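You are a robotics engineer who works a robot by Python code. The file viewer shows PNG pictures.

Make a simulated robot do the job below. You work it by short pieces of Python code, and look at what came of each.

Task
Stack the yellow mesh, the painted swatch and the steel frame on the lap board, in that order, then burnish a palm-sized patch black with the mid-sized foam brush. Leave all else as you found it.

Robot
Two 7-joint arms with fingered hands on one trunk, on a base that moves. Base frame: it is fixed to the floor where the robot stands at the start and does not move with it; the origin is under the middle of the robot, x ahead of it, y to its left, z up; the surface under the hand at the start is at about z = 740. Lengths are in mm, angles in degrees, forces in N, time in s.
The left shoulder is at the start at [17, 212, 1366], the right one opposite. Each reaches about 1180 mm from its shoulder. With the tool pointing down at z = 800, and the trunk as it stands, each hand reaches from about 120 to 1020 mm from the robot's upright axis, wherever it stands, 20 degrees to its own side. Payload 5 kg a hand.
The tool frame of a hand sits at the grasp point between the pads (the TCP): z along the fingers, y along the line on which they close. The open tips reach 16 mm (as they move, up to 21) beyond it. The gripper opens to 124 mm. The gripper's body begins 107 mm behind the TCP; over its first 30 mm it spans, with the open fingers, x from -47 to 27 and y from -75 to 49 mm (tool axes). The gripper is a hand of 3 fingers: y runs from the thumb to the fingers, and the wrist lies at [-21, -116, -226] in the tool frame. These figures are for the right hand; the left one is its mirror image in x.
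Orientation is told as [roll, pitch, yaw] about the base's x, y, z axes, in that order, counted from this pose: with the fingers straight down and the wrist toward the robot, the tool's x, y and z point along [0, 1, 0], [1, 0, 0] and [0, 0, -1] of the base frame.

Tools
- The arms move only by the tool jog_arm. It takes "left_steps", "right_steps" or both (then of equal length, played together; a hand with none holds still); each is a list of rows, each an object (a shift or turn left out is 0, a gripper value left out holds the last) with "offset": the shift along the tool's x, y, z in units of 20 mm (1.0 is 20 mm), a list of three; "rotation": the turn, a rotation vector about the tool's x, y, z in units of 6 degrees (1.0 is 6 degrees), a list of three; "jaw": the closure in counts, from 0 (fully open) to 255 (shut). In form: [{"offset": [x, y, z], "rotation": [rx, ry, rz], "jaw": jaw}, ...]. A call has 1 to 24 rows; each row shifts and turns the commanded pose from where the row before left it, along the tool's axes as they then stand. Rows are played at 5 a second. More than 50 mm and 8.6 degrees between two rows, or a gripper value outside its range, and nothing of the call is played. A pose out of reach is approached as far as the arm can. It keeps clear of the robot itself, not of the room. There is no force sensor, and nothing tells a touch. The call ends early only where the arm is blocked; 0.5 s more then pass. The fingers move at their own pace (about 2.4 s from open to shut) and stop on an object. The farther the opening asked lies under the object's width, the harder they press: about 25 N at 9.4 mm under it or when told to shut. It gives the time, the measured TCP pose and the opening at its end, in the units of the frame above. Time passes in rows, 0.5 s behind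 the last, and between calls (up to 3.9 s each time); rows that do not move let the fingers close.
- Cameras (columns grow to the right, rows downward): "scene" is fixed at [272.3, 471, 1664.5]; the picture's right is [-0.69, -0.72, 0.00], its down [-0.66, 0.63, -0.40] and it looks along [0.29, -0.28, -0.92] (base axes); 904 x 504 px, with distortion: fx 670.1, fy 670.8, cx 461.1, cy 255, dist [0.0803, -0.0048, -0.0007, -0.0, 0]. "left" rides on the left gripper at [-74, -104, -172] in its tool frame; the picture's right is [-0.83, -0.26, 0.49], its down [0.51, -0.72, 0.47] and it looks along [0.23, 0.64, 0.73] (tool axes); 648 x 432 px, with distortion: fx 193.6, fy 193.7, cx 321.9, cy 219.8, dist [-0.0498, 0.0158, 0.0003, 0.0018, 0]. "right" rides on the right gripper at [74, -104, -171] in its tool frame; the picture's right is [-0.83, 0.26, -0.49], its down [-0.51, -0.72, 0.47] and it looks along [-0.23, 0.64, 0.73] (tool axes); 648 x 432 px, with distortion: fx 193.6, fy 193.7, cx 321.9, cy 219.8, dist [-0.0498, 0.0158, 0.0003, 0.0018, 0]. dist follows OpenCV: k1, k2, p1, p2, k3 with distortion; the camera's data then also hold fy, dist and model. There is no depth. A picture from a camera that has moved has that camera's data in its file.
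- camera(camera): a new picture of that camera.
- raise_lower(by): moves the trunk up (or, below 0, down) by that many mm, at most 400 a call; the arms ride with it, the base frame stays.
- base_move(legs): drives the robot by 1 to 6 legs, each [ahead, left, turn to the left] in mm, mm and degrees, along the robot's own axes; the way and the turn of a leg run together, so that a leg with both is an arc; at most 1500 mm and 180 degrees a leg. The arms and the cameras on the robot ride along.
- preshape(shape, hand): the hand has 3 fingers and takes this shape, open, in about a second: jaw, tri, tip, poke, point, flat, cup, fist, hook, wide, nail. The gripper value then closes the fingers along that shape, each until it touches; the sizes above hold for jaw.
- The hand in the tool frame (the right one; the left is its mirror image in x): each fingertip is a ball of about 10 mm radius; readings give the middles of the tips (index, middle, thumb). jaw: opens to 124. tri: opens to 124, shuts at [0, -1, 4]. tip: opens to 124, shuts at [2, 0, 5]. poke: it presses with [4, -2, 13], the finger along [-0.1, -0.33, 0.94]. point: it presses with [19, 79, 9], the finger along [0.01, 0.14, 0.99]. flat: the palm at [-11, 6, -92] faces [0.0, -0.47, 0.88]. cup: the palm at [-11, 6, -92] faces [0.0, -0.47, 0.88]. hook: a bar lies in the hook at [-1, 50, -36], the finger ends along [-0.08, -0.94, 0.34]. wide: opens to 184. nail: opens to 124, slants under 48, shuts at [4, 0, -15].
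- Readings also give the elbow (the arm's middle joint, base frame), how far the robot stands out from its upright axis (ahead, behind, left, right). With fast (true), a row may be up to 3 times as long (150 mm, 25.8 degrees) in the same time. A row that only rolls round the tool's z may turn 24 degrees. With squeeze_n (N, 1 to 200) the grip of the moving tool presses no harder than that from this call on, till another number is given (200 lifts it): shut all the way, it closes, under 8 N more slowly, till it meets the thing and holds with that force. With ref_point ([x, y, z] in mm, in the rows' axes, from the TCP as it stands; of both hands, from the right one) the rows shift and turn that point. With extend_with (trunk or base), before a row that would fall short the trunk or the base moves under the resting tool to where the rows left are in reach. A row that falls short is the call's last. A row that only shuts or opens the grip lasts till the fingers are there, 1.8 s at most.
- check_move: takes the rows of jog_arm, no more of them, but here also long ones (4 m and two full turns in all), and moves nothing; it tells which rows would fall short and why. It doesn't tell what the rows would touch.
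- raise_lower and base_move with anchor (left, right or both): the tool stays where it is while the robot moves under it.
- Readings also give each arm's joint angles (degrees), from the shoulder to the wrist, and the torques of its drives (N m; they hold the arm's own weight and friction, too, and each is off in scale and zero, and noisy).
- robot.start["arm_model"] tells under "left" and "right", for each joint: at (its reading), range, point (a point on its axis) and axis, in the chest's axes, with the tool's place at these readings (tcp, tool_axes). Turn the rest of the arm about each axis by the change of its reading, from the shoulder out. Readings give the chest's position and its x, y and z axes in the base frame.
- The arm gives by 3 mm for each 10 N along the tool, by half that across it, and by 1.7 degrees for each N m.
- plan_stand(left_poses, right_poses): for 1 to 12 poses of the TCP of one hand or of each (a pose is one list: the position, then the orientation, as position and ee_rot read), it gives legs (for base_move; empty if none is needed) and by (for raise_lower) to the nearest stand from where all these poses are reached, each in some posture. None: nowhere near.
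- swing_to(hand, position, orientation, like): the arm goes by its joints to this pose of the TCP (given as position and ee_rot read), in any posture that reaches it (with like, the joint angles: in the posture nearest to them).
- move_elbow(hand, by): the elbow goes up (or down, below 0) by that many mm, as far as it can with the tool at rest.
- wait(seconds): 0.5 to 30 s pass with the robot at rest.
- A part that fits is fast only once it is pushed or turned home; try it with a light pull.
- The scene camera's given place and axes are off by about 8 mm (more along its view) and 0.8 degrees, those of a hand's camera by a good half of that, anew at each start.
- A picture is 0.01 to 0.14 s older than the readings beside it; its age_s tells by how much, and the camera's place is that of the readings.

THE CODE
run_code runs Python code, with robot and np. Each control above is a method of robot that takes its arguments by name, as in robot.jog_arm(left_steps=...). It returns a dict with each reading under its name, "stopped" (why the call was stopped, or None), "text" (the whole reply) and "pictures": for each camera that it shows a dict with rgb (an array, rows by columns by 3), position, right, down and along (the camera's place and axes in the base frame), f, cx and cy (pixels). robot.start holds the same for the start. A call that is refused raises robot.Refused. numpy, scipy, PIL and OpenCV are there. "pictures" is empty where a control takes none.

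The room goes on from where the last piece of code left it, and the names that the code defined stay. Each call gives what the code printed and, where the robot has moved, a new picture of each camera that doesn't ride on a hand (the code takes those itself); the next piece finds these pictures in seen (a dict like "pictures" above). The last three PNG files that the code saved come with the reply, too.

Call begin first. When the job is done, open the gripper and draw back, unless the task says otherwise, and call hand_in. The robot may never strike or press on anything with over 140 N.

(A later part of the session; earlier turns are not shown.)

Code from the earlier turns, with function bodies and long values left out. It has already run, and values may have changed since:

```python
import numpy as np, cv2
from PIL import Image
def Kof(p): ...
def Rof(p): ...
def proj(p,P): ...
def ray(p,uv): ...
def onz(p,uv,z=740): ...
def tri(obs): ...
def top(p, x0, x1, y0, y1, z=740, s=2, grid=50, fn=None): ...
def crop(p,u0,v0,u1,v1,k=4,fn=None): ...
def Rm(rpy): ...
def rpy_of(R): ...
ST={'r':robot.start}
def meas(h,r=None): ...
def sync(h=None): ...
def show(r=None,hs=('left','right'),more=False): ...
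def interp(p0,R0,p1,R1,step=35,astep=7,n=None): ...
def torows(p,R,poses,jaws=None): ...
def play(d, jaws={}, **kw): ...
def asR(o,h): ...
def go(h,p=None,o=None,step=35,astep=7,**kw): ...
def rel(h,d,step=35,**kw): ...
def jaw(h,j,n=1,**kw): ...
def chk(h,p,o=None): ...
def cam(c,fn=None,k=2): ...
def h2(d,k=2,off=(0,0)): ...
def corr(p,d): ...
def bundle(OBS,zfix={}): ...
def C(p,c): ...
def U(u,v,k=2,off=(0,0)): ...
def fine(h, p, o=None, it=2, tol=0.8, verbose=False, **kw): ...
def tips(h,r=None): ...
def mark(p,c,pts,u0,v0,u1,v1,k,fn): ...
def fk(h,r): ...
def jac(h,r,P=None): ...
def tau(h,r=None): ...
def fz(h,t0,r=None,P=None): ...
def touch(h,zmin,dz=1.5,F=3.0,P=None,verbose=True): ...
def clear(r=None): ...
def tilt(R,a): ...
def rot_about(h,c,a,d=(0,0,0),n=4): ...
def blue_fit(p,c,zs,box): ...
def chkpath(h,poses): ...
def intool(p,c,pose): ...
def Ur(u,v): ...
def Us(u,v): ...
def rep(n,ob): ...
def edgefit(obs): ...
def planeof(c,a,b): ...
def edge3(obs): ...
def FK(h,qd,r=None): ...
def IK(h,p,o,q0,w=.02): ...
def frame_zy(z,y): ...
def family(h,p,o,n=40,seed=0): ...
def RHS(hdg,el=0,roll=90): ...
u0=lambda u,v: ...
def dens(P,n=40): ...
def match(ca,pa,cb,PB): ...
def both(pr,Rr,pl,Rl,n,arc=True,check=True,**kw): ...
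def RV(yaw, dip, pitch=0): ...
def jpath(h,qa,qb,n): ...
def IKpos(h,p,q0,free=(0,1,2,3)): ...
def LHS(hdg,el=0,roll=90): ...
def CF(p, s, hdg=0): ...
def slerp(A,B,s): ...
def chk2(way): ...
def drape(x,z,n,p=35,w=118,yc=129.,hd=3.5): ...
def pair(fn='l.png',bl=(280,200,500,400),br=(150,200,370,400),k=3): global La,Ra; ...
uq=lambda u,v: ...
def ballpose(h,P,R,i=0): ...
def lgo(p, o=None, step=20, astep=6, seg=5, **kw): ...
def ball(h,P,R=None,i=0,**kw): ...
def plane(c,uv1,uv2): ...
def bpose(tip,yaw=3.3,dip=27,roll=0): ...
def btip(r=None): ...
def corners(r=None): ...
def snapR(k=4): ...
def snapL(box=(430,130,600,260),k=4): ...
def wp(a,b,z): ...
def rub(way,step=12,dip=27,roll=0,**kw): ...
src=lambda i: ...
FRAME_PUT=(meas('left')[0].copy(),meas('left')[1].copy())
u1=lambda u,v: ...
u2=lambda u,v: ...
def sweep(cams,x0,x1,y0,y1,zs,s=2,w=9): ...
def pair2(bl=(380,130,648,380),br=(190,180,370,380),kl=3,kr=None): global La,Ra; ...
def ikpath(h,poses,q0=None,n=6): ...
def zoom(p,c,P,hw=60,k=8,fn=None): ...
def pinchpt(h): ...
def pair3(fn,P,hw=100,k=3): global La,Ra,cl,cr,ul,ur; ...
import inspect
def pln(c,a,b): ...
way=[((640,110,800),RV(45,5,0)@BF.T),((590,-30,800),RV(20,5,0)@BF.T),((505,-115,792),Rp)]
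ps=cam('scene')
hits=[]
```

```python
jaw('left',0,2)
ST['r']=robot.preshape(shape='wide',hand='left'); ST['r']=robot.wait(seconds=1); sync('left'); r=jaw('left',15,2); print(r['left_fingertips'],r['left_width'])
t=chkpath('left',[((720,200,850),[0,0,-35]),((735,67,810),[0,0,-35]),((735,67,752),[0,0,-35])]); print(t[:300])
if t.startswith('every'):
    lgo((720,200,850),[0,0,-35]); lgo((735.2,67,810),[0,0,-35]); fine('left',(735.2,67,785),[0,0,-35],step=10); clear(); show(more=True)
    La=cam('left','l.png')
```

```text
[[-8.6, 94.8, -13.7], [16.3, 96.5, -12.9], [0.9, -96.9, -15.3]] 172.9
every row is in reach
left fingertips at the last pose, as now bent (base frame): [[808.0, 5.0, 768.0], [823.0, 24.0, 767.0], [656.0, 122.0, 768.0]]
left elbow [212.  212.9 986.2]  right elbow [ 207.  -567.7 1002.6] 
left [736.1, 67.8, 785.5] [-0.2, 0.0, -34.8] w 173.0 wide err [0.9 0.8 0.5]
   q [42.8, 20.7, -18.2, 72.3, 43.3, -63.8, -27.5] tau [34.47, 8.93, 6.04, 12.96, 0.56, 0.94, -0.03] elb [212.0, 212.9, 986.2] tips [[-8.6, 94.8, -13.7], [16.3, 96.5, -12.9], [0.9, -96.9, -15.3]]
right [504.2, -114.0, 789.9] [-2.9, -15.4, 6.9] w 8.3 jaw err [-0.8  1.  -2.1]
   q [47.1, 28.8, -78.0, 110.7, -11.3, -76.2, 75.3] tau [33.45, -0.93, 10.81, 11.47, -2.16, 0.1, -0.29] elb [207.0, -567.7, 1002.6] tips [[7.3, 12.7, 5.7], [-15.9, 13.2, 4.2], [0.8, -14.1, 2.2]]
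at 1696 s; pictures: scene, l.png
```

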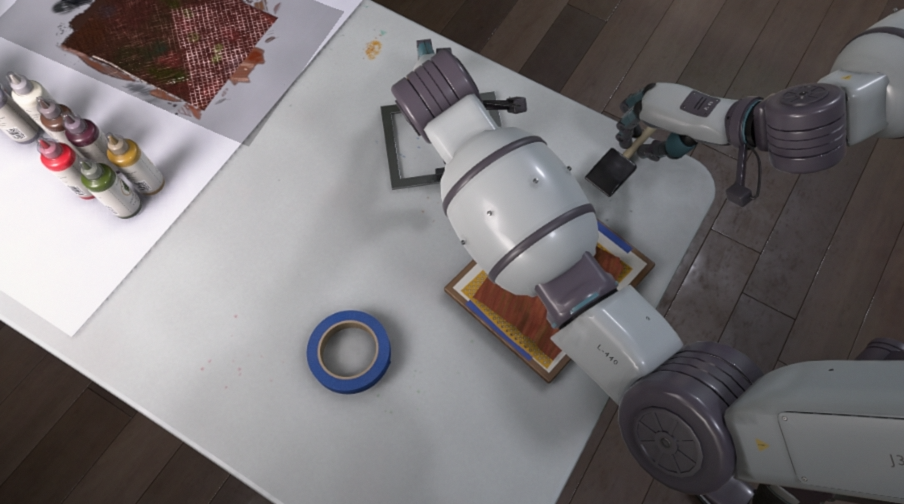

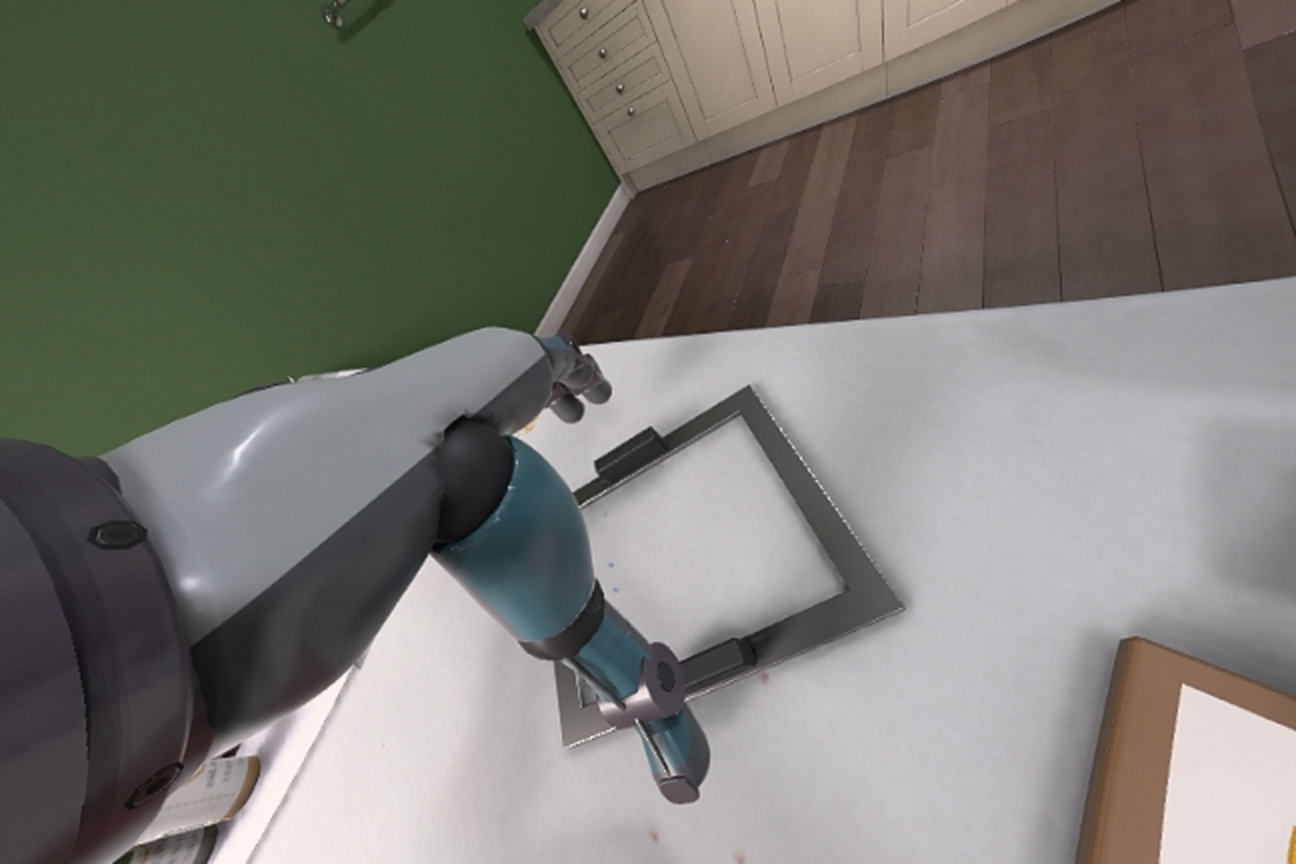

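```python
cl=C(La,'left')
P4=[onz(cl,U(*a),744)[0] for a in [(751,386),(904,608),(565,747)]]; FCn=(P4[0]+P4[2])/2
print(np.round(P4,1),FCn,np.degrees(np.arctan2(*(P4[0]-P4[1])[[1,0]])))
```

```text
[[747.2 -57.8 744. ]
 [620.2  30.8 744. ]
 [729.4 187.7 744. ]] [738.31  64.96 744.  ] -34.889124316194035
at 1696 s; pictures: none, as the robot has not moved
```

```python
fine('left',(736.5,66.3,765),[0,0,-35],step=8); fine('left',(736.5,66.3,752),[0,0,-35],step=5); show(hs=('left',))
r=jaw('left',38,2,squeeze_n=16); print(r['left_width'],tips('left').round(1))
r=jaw('left',80,3); print(r['left_width'],r['left_fingertips'],tips('left').round(1))
La0=cam('left')
rel('left',[0,0,10],step=3); r=ST['r']=robot.wait(seconds=1); print(r['left_width'],r['left_fingertips'])
La1=cam('left')
Image.fromarray(np.hstack([np.array(crop(p,240,160,470,410,3)) for p in (La0,La1)])).save('l.png')
print(r['right_width'],r['right_fingertips'])
```

```text
left [737.4, 68.0, 752.5] [0.0, -0.1, -35.3] w 173.0 wide err [0.9 1.7 0.5]
157.5 [[804.5   9.3 759.9]
 [818.5  29.7 758.9]
 [663.8 119.7 761. ]]
147.7 [[-8.3, 84.5, -3.7], [16.2, 83.2, -1.7], [0.2, -85.2, -5.3]] [[801.6  12.2 756.8]
 [814.7  32.9 754.7]
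 [668.2 117.4 757.5]]
147.5 [[-8.3, 84.5, -3.7], [15.3, 83.3, -1.6], [0.2, -83.8, -5.1]]
8.7 [[8.0, 13.9, 4.3], [-16.2, 14.5, 4.6], [0.1, -13.8, 3.1]]
at 1707 s; pictures: scene, l.png
```

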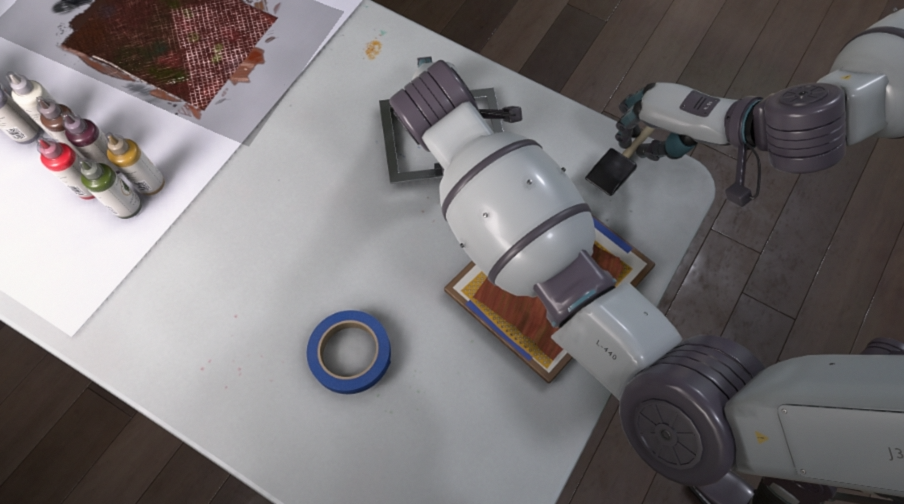

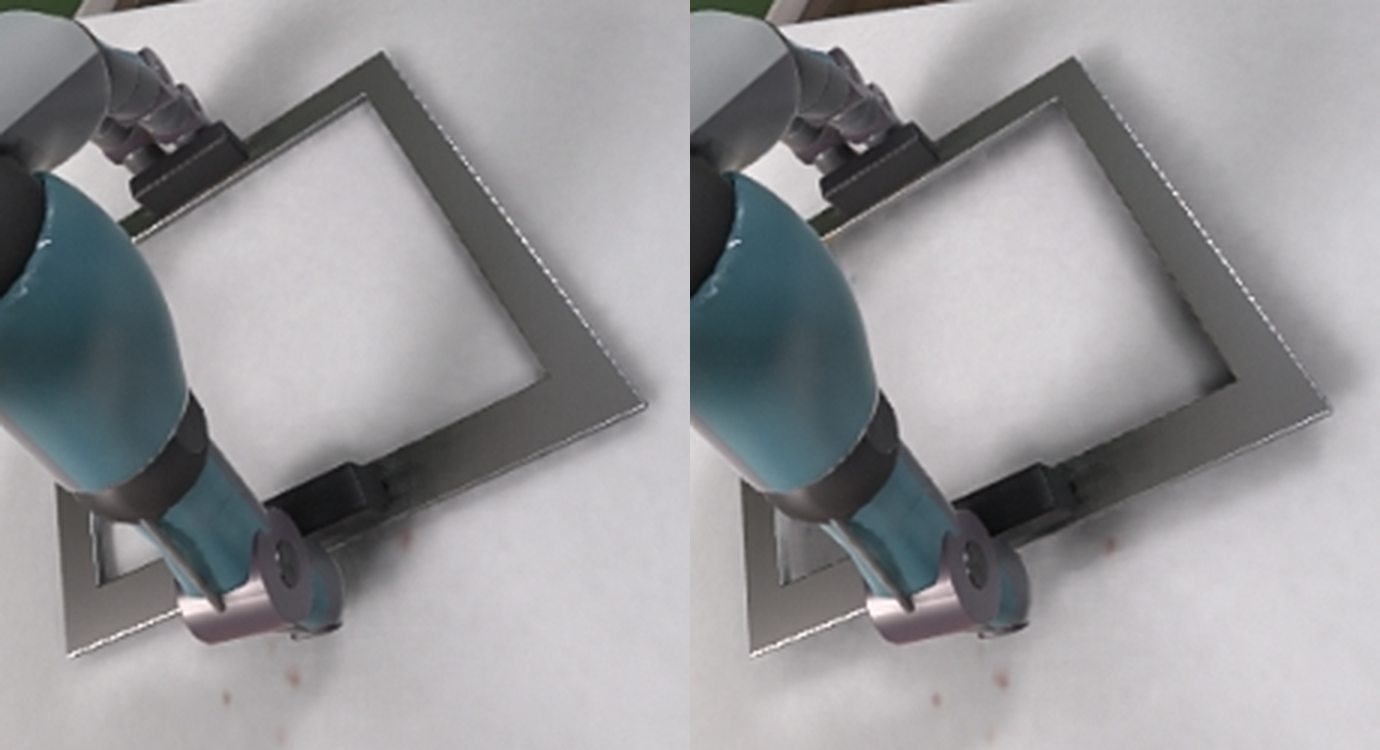

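```python
rel('left',[0,0,25],step=5); r=ST['r']=robot.wait(seconds=1); La2=cam('left'); print(r['left_width'])
t=chkpath('left',[((735,67,810),[0,0,-35]),((620,130,815),[0,0,-15]),((452,129,810),[0,0,5.5]),((452,129,765),[0,0,5.5])]); print(t[:200])
Image.fromarray(np.hstack([np.array(crop(p,240,160,470,410,3)) for p in (La1,La2)])).save('l.png')
```

```text
147.4
every row is in reach
left fingertips at the last pose, as now bent (base frame): [[537.0, 130.0, 768.0], [533.0, 154.0, 766.0], [369.0, 123.0, 771.0]]
at 1710 s; pictures: scene, l.png
```

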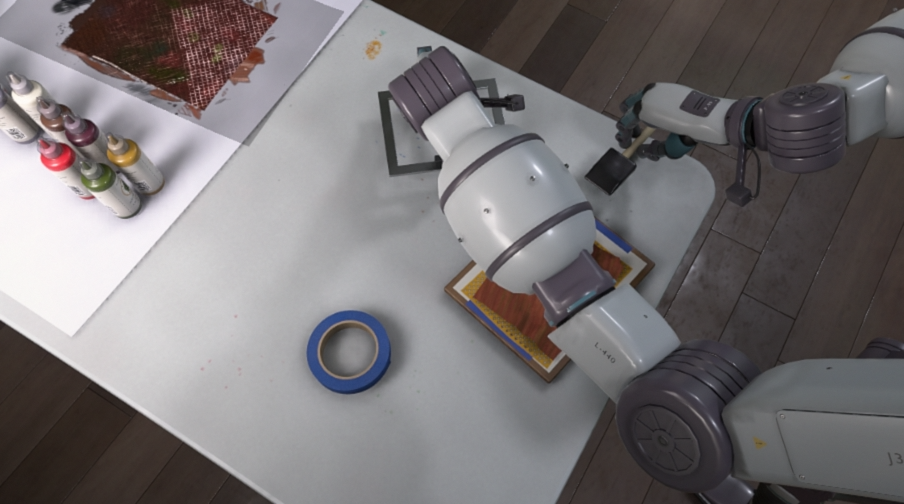

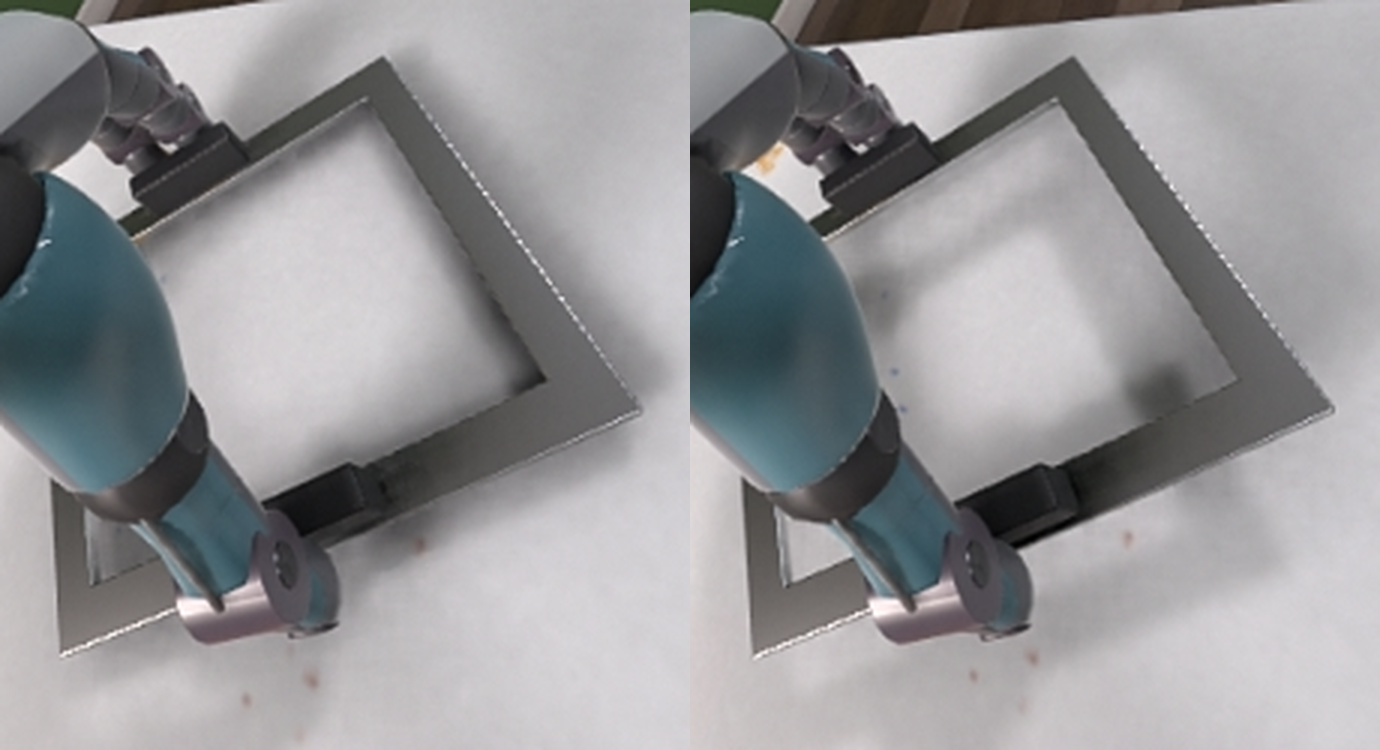

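```python
rel('left',[0,0,23],step=6)
r=lgo((620,130,815),[0,0,-15],step=14,astep=4,seg=8); print(r['left_width']); clear()
r=lgo((451,130,810),[0,0,5.5],step=14,astep=4,seg=8); print(r['left_width']); clear()
fine('left',(451,130,792),[0,0,5.5],step=6); show(more=True)
La=cam('left','l.png'); Ra=cam('right','r.png')
```

```text
147.6
left elbow [ 92.1 257.1 943.9]  right elbow [ 208.6 -567.8 1004.8] 
146.9
left elbow [-79.5 235.7 914.7]  right elbow [ 208.6 -567.8 1004.8] 
left [451.8, 128.5, 793.5] [-0.2, -0.2, 6.0] w 146.9 wide err [ 0.8 -1.5  1.5]
   q [2.2, 21.1, -2.4, 121.2, 9.4, -73.1, 19.5] tau [11.27, 12.06, 4.69, 15.71, -0.45, 1.67, 0.05] elb [-87.0, 226.2, 913.0] tips [[-9.6, 82.2, -2.7], [16.3, 81.9, -1.3], [0.4, -85.4, -5.1]]
right [504.4, -114.1, 789.6] [-2.9, -15.4, 6.9] w 9.5 jaw err [-0.6  0.9 -2.4]
   q [47.0, 28.8, -78.0, 110.6, -11.3, -76.2, 75.3] tau [33.86, -1.1, 11.18, 11.5, -2.07, 0.1, -0.26] elb [208.6, -567.8, 1004.8] tips [[8.0, 13.9, 4.3], [-14.8, 12.7, 4.5], [0.1, -13.8, 3.1]]
at 1720 s; pictures: scene, l.png, r.png
```

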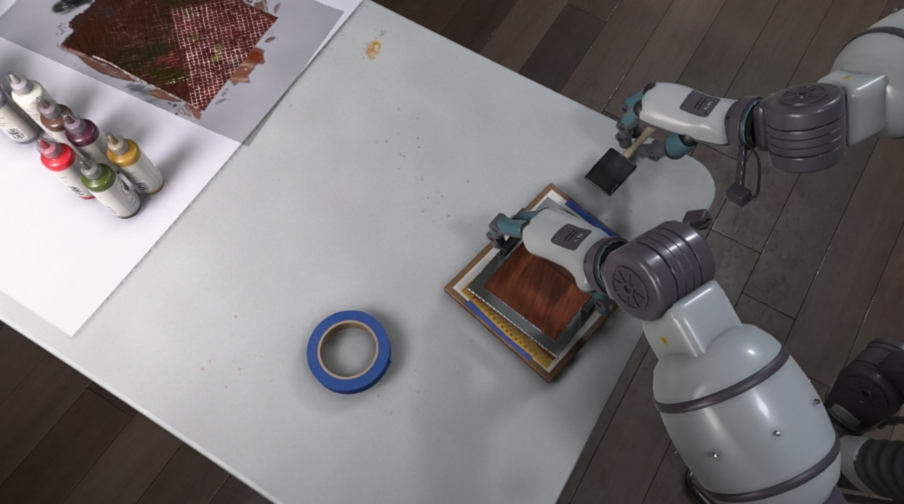

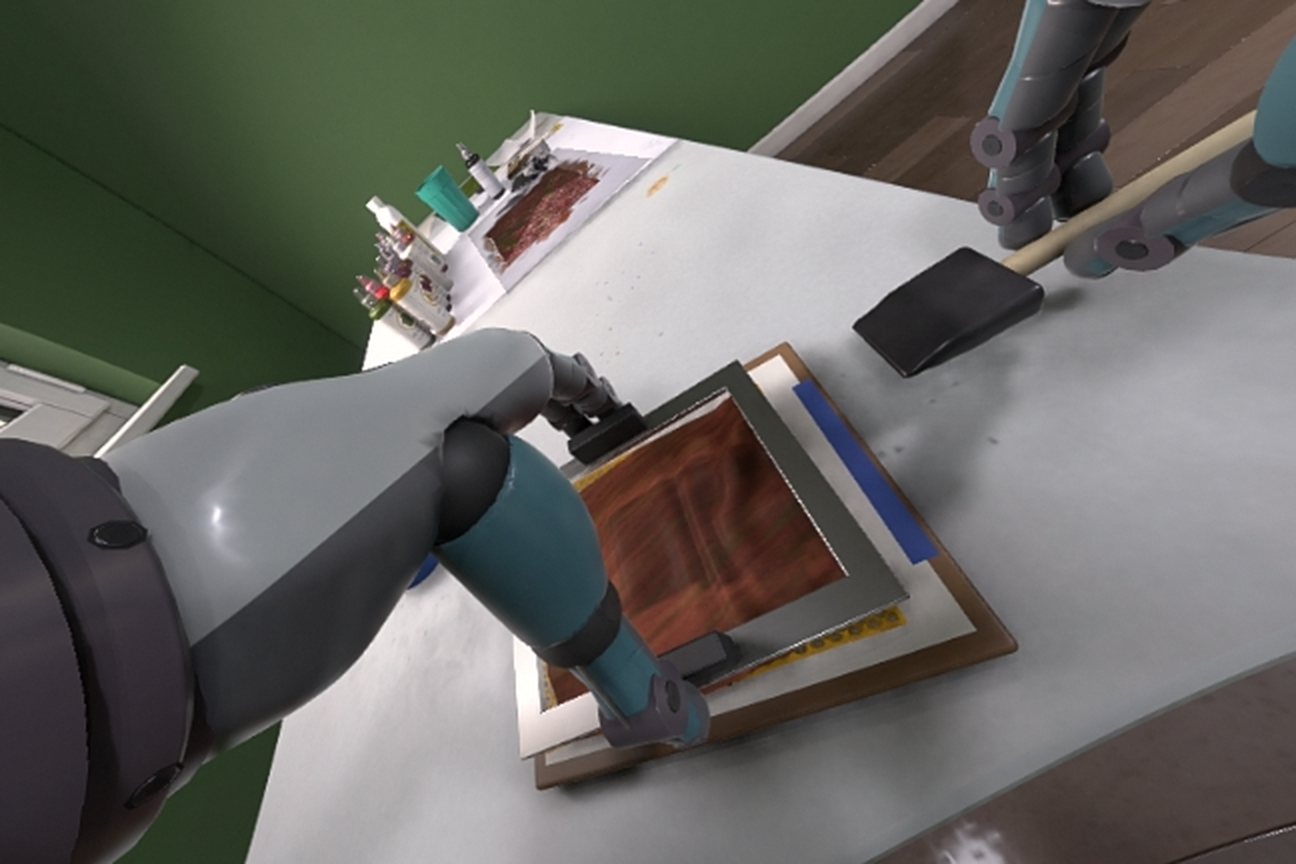

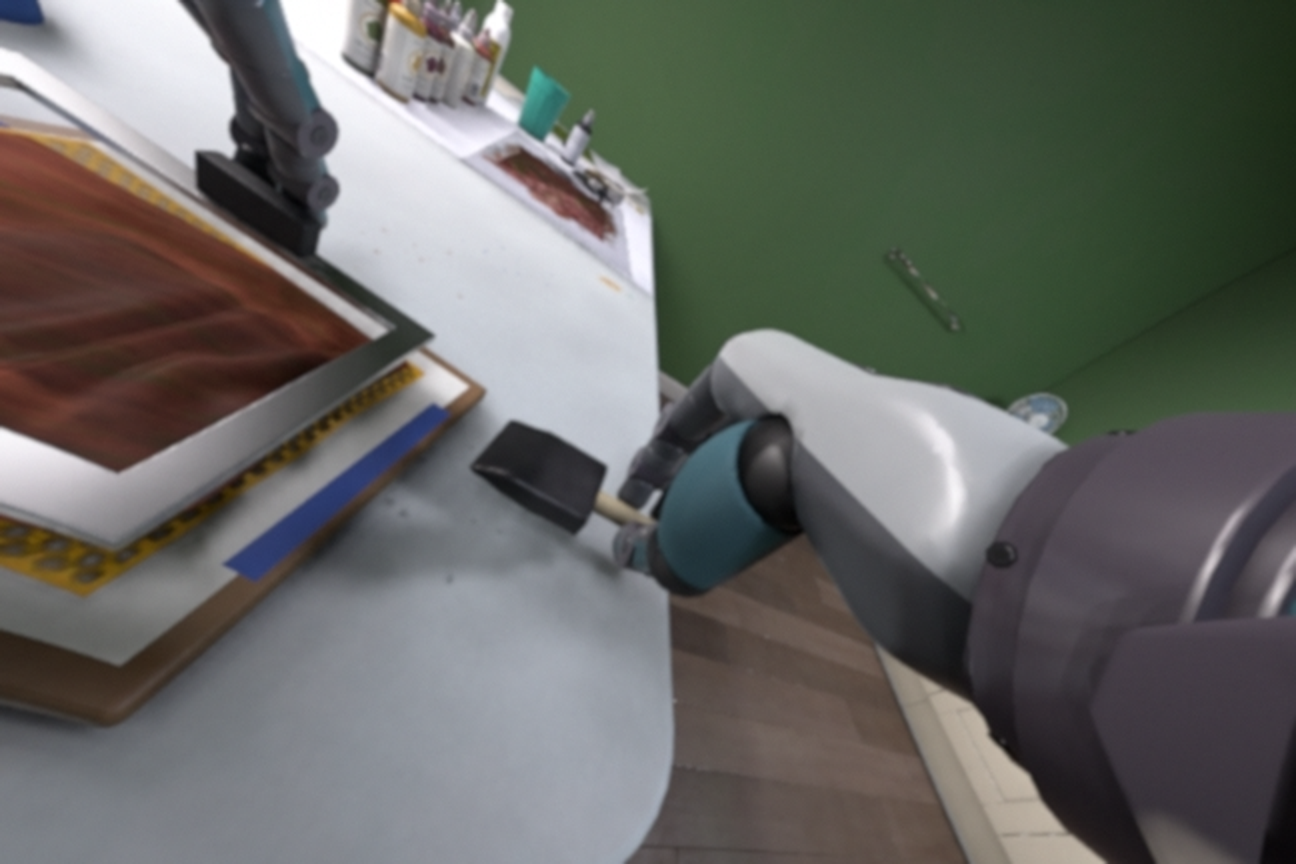

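```python
cl,cr=C(La,'left'),C(Ra,'right'); Sa=cam('scene'); cs=C(Sa,'scene')
FR=tri([(cl,U(737,361)),(cr,U(434,334))]); NR=tri([(cl,U(910,597)),(cr,U(116,547))]); print(FR,NR)
crop(Sa,440,190,640,390,5,'s.png')
print(onz(cl,U(521,757),783))
top(cs,330,590,-30,290,z=783,s=3,grid=20,fn='t.png');
```

```text
(array([540.88,  44.01, 780.69]), [array([0.1, 0.4]), array([ 0.4, -0.2])]) (array([386.91,  24.98, 778.06]), [array([0.2, 0.6]), array([ 1.4, -0.6])])
[[366.21 219.72 783.  ]]
at 1720 s; pictures: s.png, t.png
```

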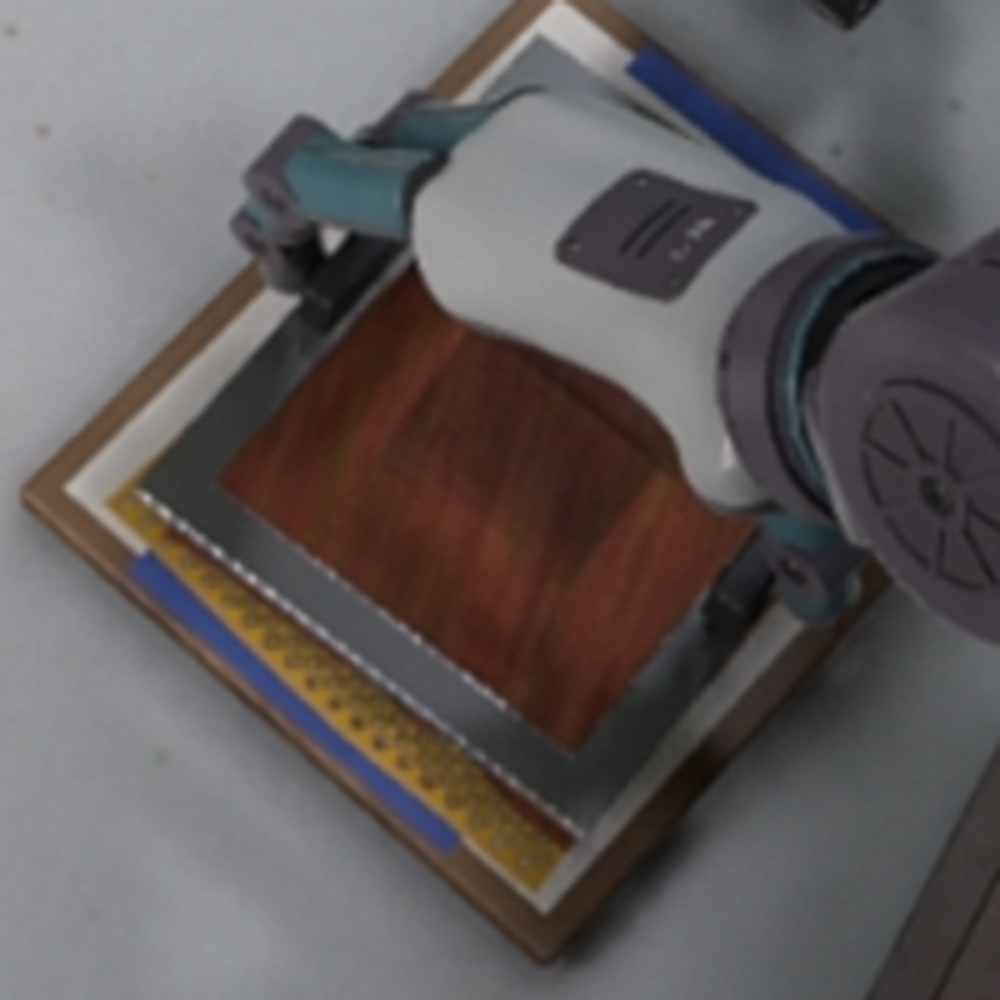

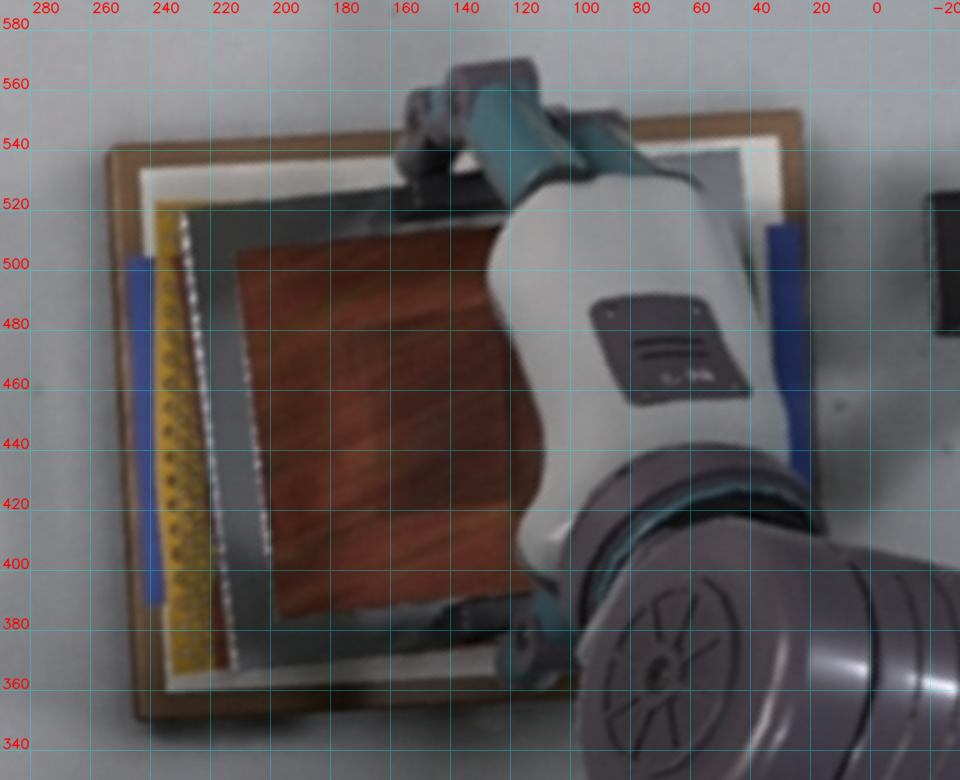

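```python
fine('left',(451.5,129.5,780),[0,0,5],step=4); show(hs=('left',))
touch('left',762,dz=1.2,F=6); show(more=True)
La=cam('left','l.png'); Ra=cam('right','r.png')
```

```text
left [452.1, 129.6, 779.5] [-0.1, 0.0, 5.0] w 146.8 wide err [ 0.6  0.1 -0.5]
 z 776.4 [452.9, 129.3, 776.1] F -0.3
 z 775.2 [452.9, 129.2, 776.3] F 0.3
 z 774.0 [453.1, 128.9, 773.7] F -0.5
 z 772.8 [451.5, 128.9, 772.4] F 0.2
 z 771.6 [450.1, 129.6, 771.1] F 0.9
 z 770.4 [452.6, 127.9, 771.1] F 0.7
 z 769.2 [450.2, 129.0, 768.6] F 1.0
 z 768.0 [450.1, 129.1, 768.3] F 2.7
 z 766.8 [450.4, 129.2, 768.1] F 5.0
 z 765.6 [451.0, 127.9, 768.4] F 6.0
left [451.0, 127.9, 768.4] [-0.2, -0.1, 5.0] w 148.2 wide err [-0.5 -1.6  2.8]
   q [1.4, 21.1, -2.9, 118.6, 9.5, -69.5, 18.6] tau [6.46, 11.16, 3.62, 13.0, -0.38, 0.97, -0.01] elb [-94.3, 224.9, 914.1] tips [[-8.8, 83.6, -3.9], [15.4, 83.9, -2.2], [0.5, -84.3, -5.0]]
right [504.1, -114.2, 789.5] [-2.9, -15.4, 6.9] w 9.5 jaw err [-0.9  0.8 -2.5]
   q [47.0, 28.8, -78.0, 110.6, -11.3, -76.2, 75.3] tau [34.24, -1.42, 10.8, 12.26, -2.0, 0.08, -0.22] elb [208.6, -567.8, 1004.8] tips [[8.0, 13.9, 4.3], [-14.8, 12.7, 4.5], [0.1, -13.8, 3.1]]
at 1728 s; pictures: scene, l.png, r.png
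```

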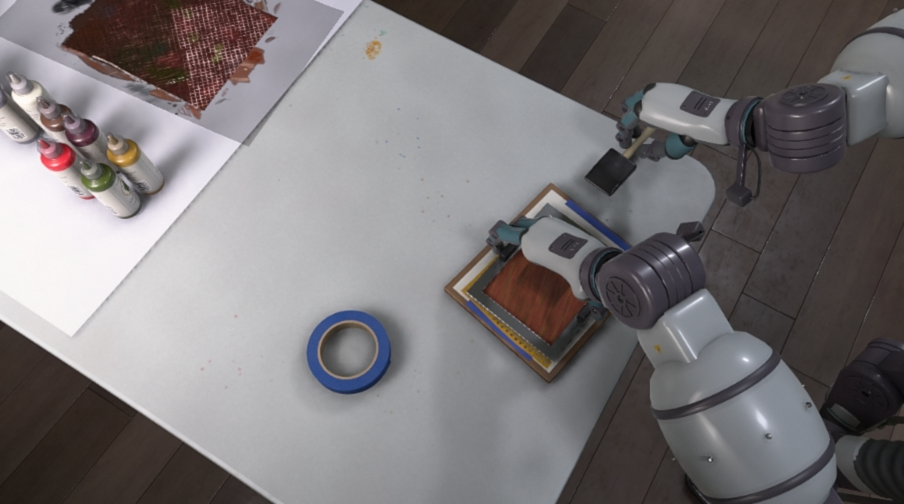

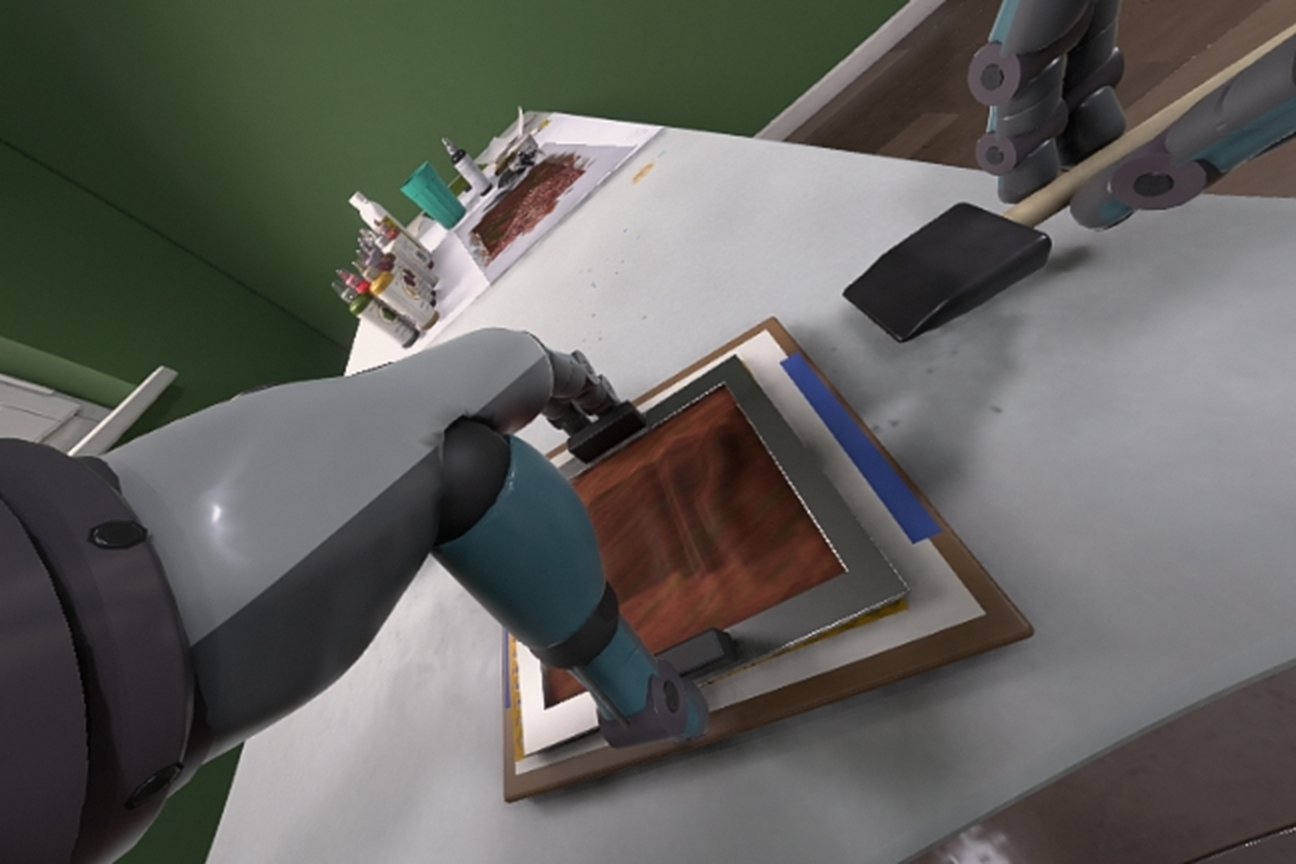

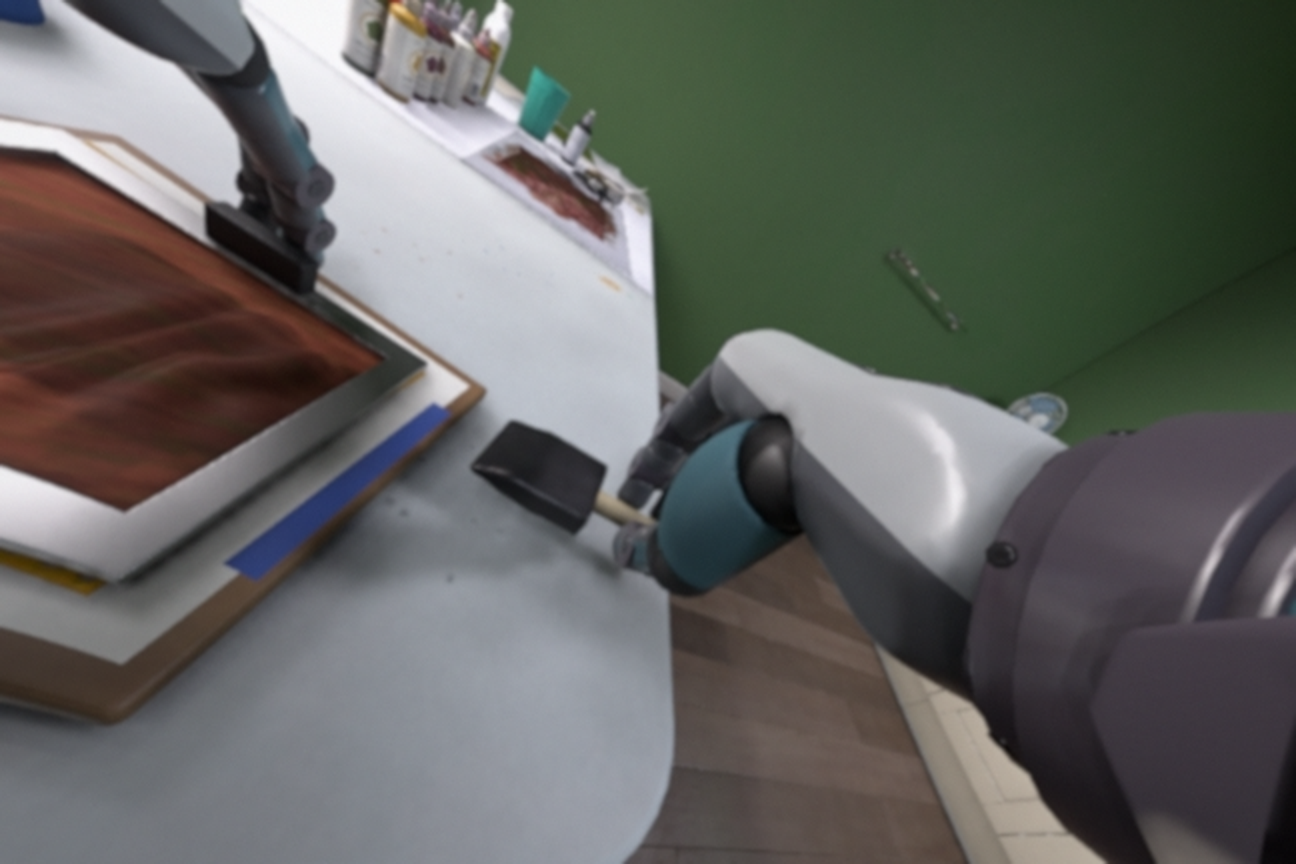

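```python
rel('left',[0,0,1.8],step=2)
jaw('left',15,3); rel('left',[0,0,55],step=8)
La=cam('left','l.png'); Ra=cam('right','r.png')
lgo((600,380,900),[0,-10,-25]); clear(); show()
Sa=cam('scene'); top(C(Sa,'scene'),330,590,-30,290,z=761,s=4,grid=20,fn='s.png');
```

```text
left elbow [  37.5  403.5 1033. ]  right elbow [ 206.1 -568.6 1000.7] 
left [601.8, 378.5, 901.1] [-0.1, -10.1, -25.0] w 172.0 wide err [ 1.8 -1.5  1.1]
right [504.5, -114.0, 789.4] [-2.9, -15.4, 6.9] w 9.1 jaw err [-0.5  1.  -2.6]
at 1738 s; pictures: scene, l.png, r.png, s.png
```

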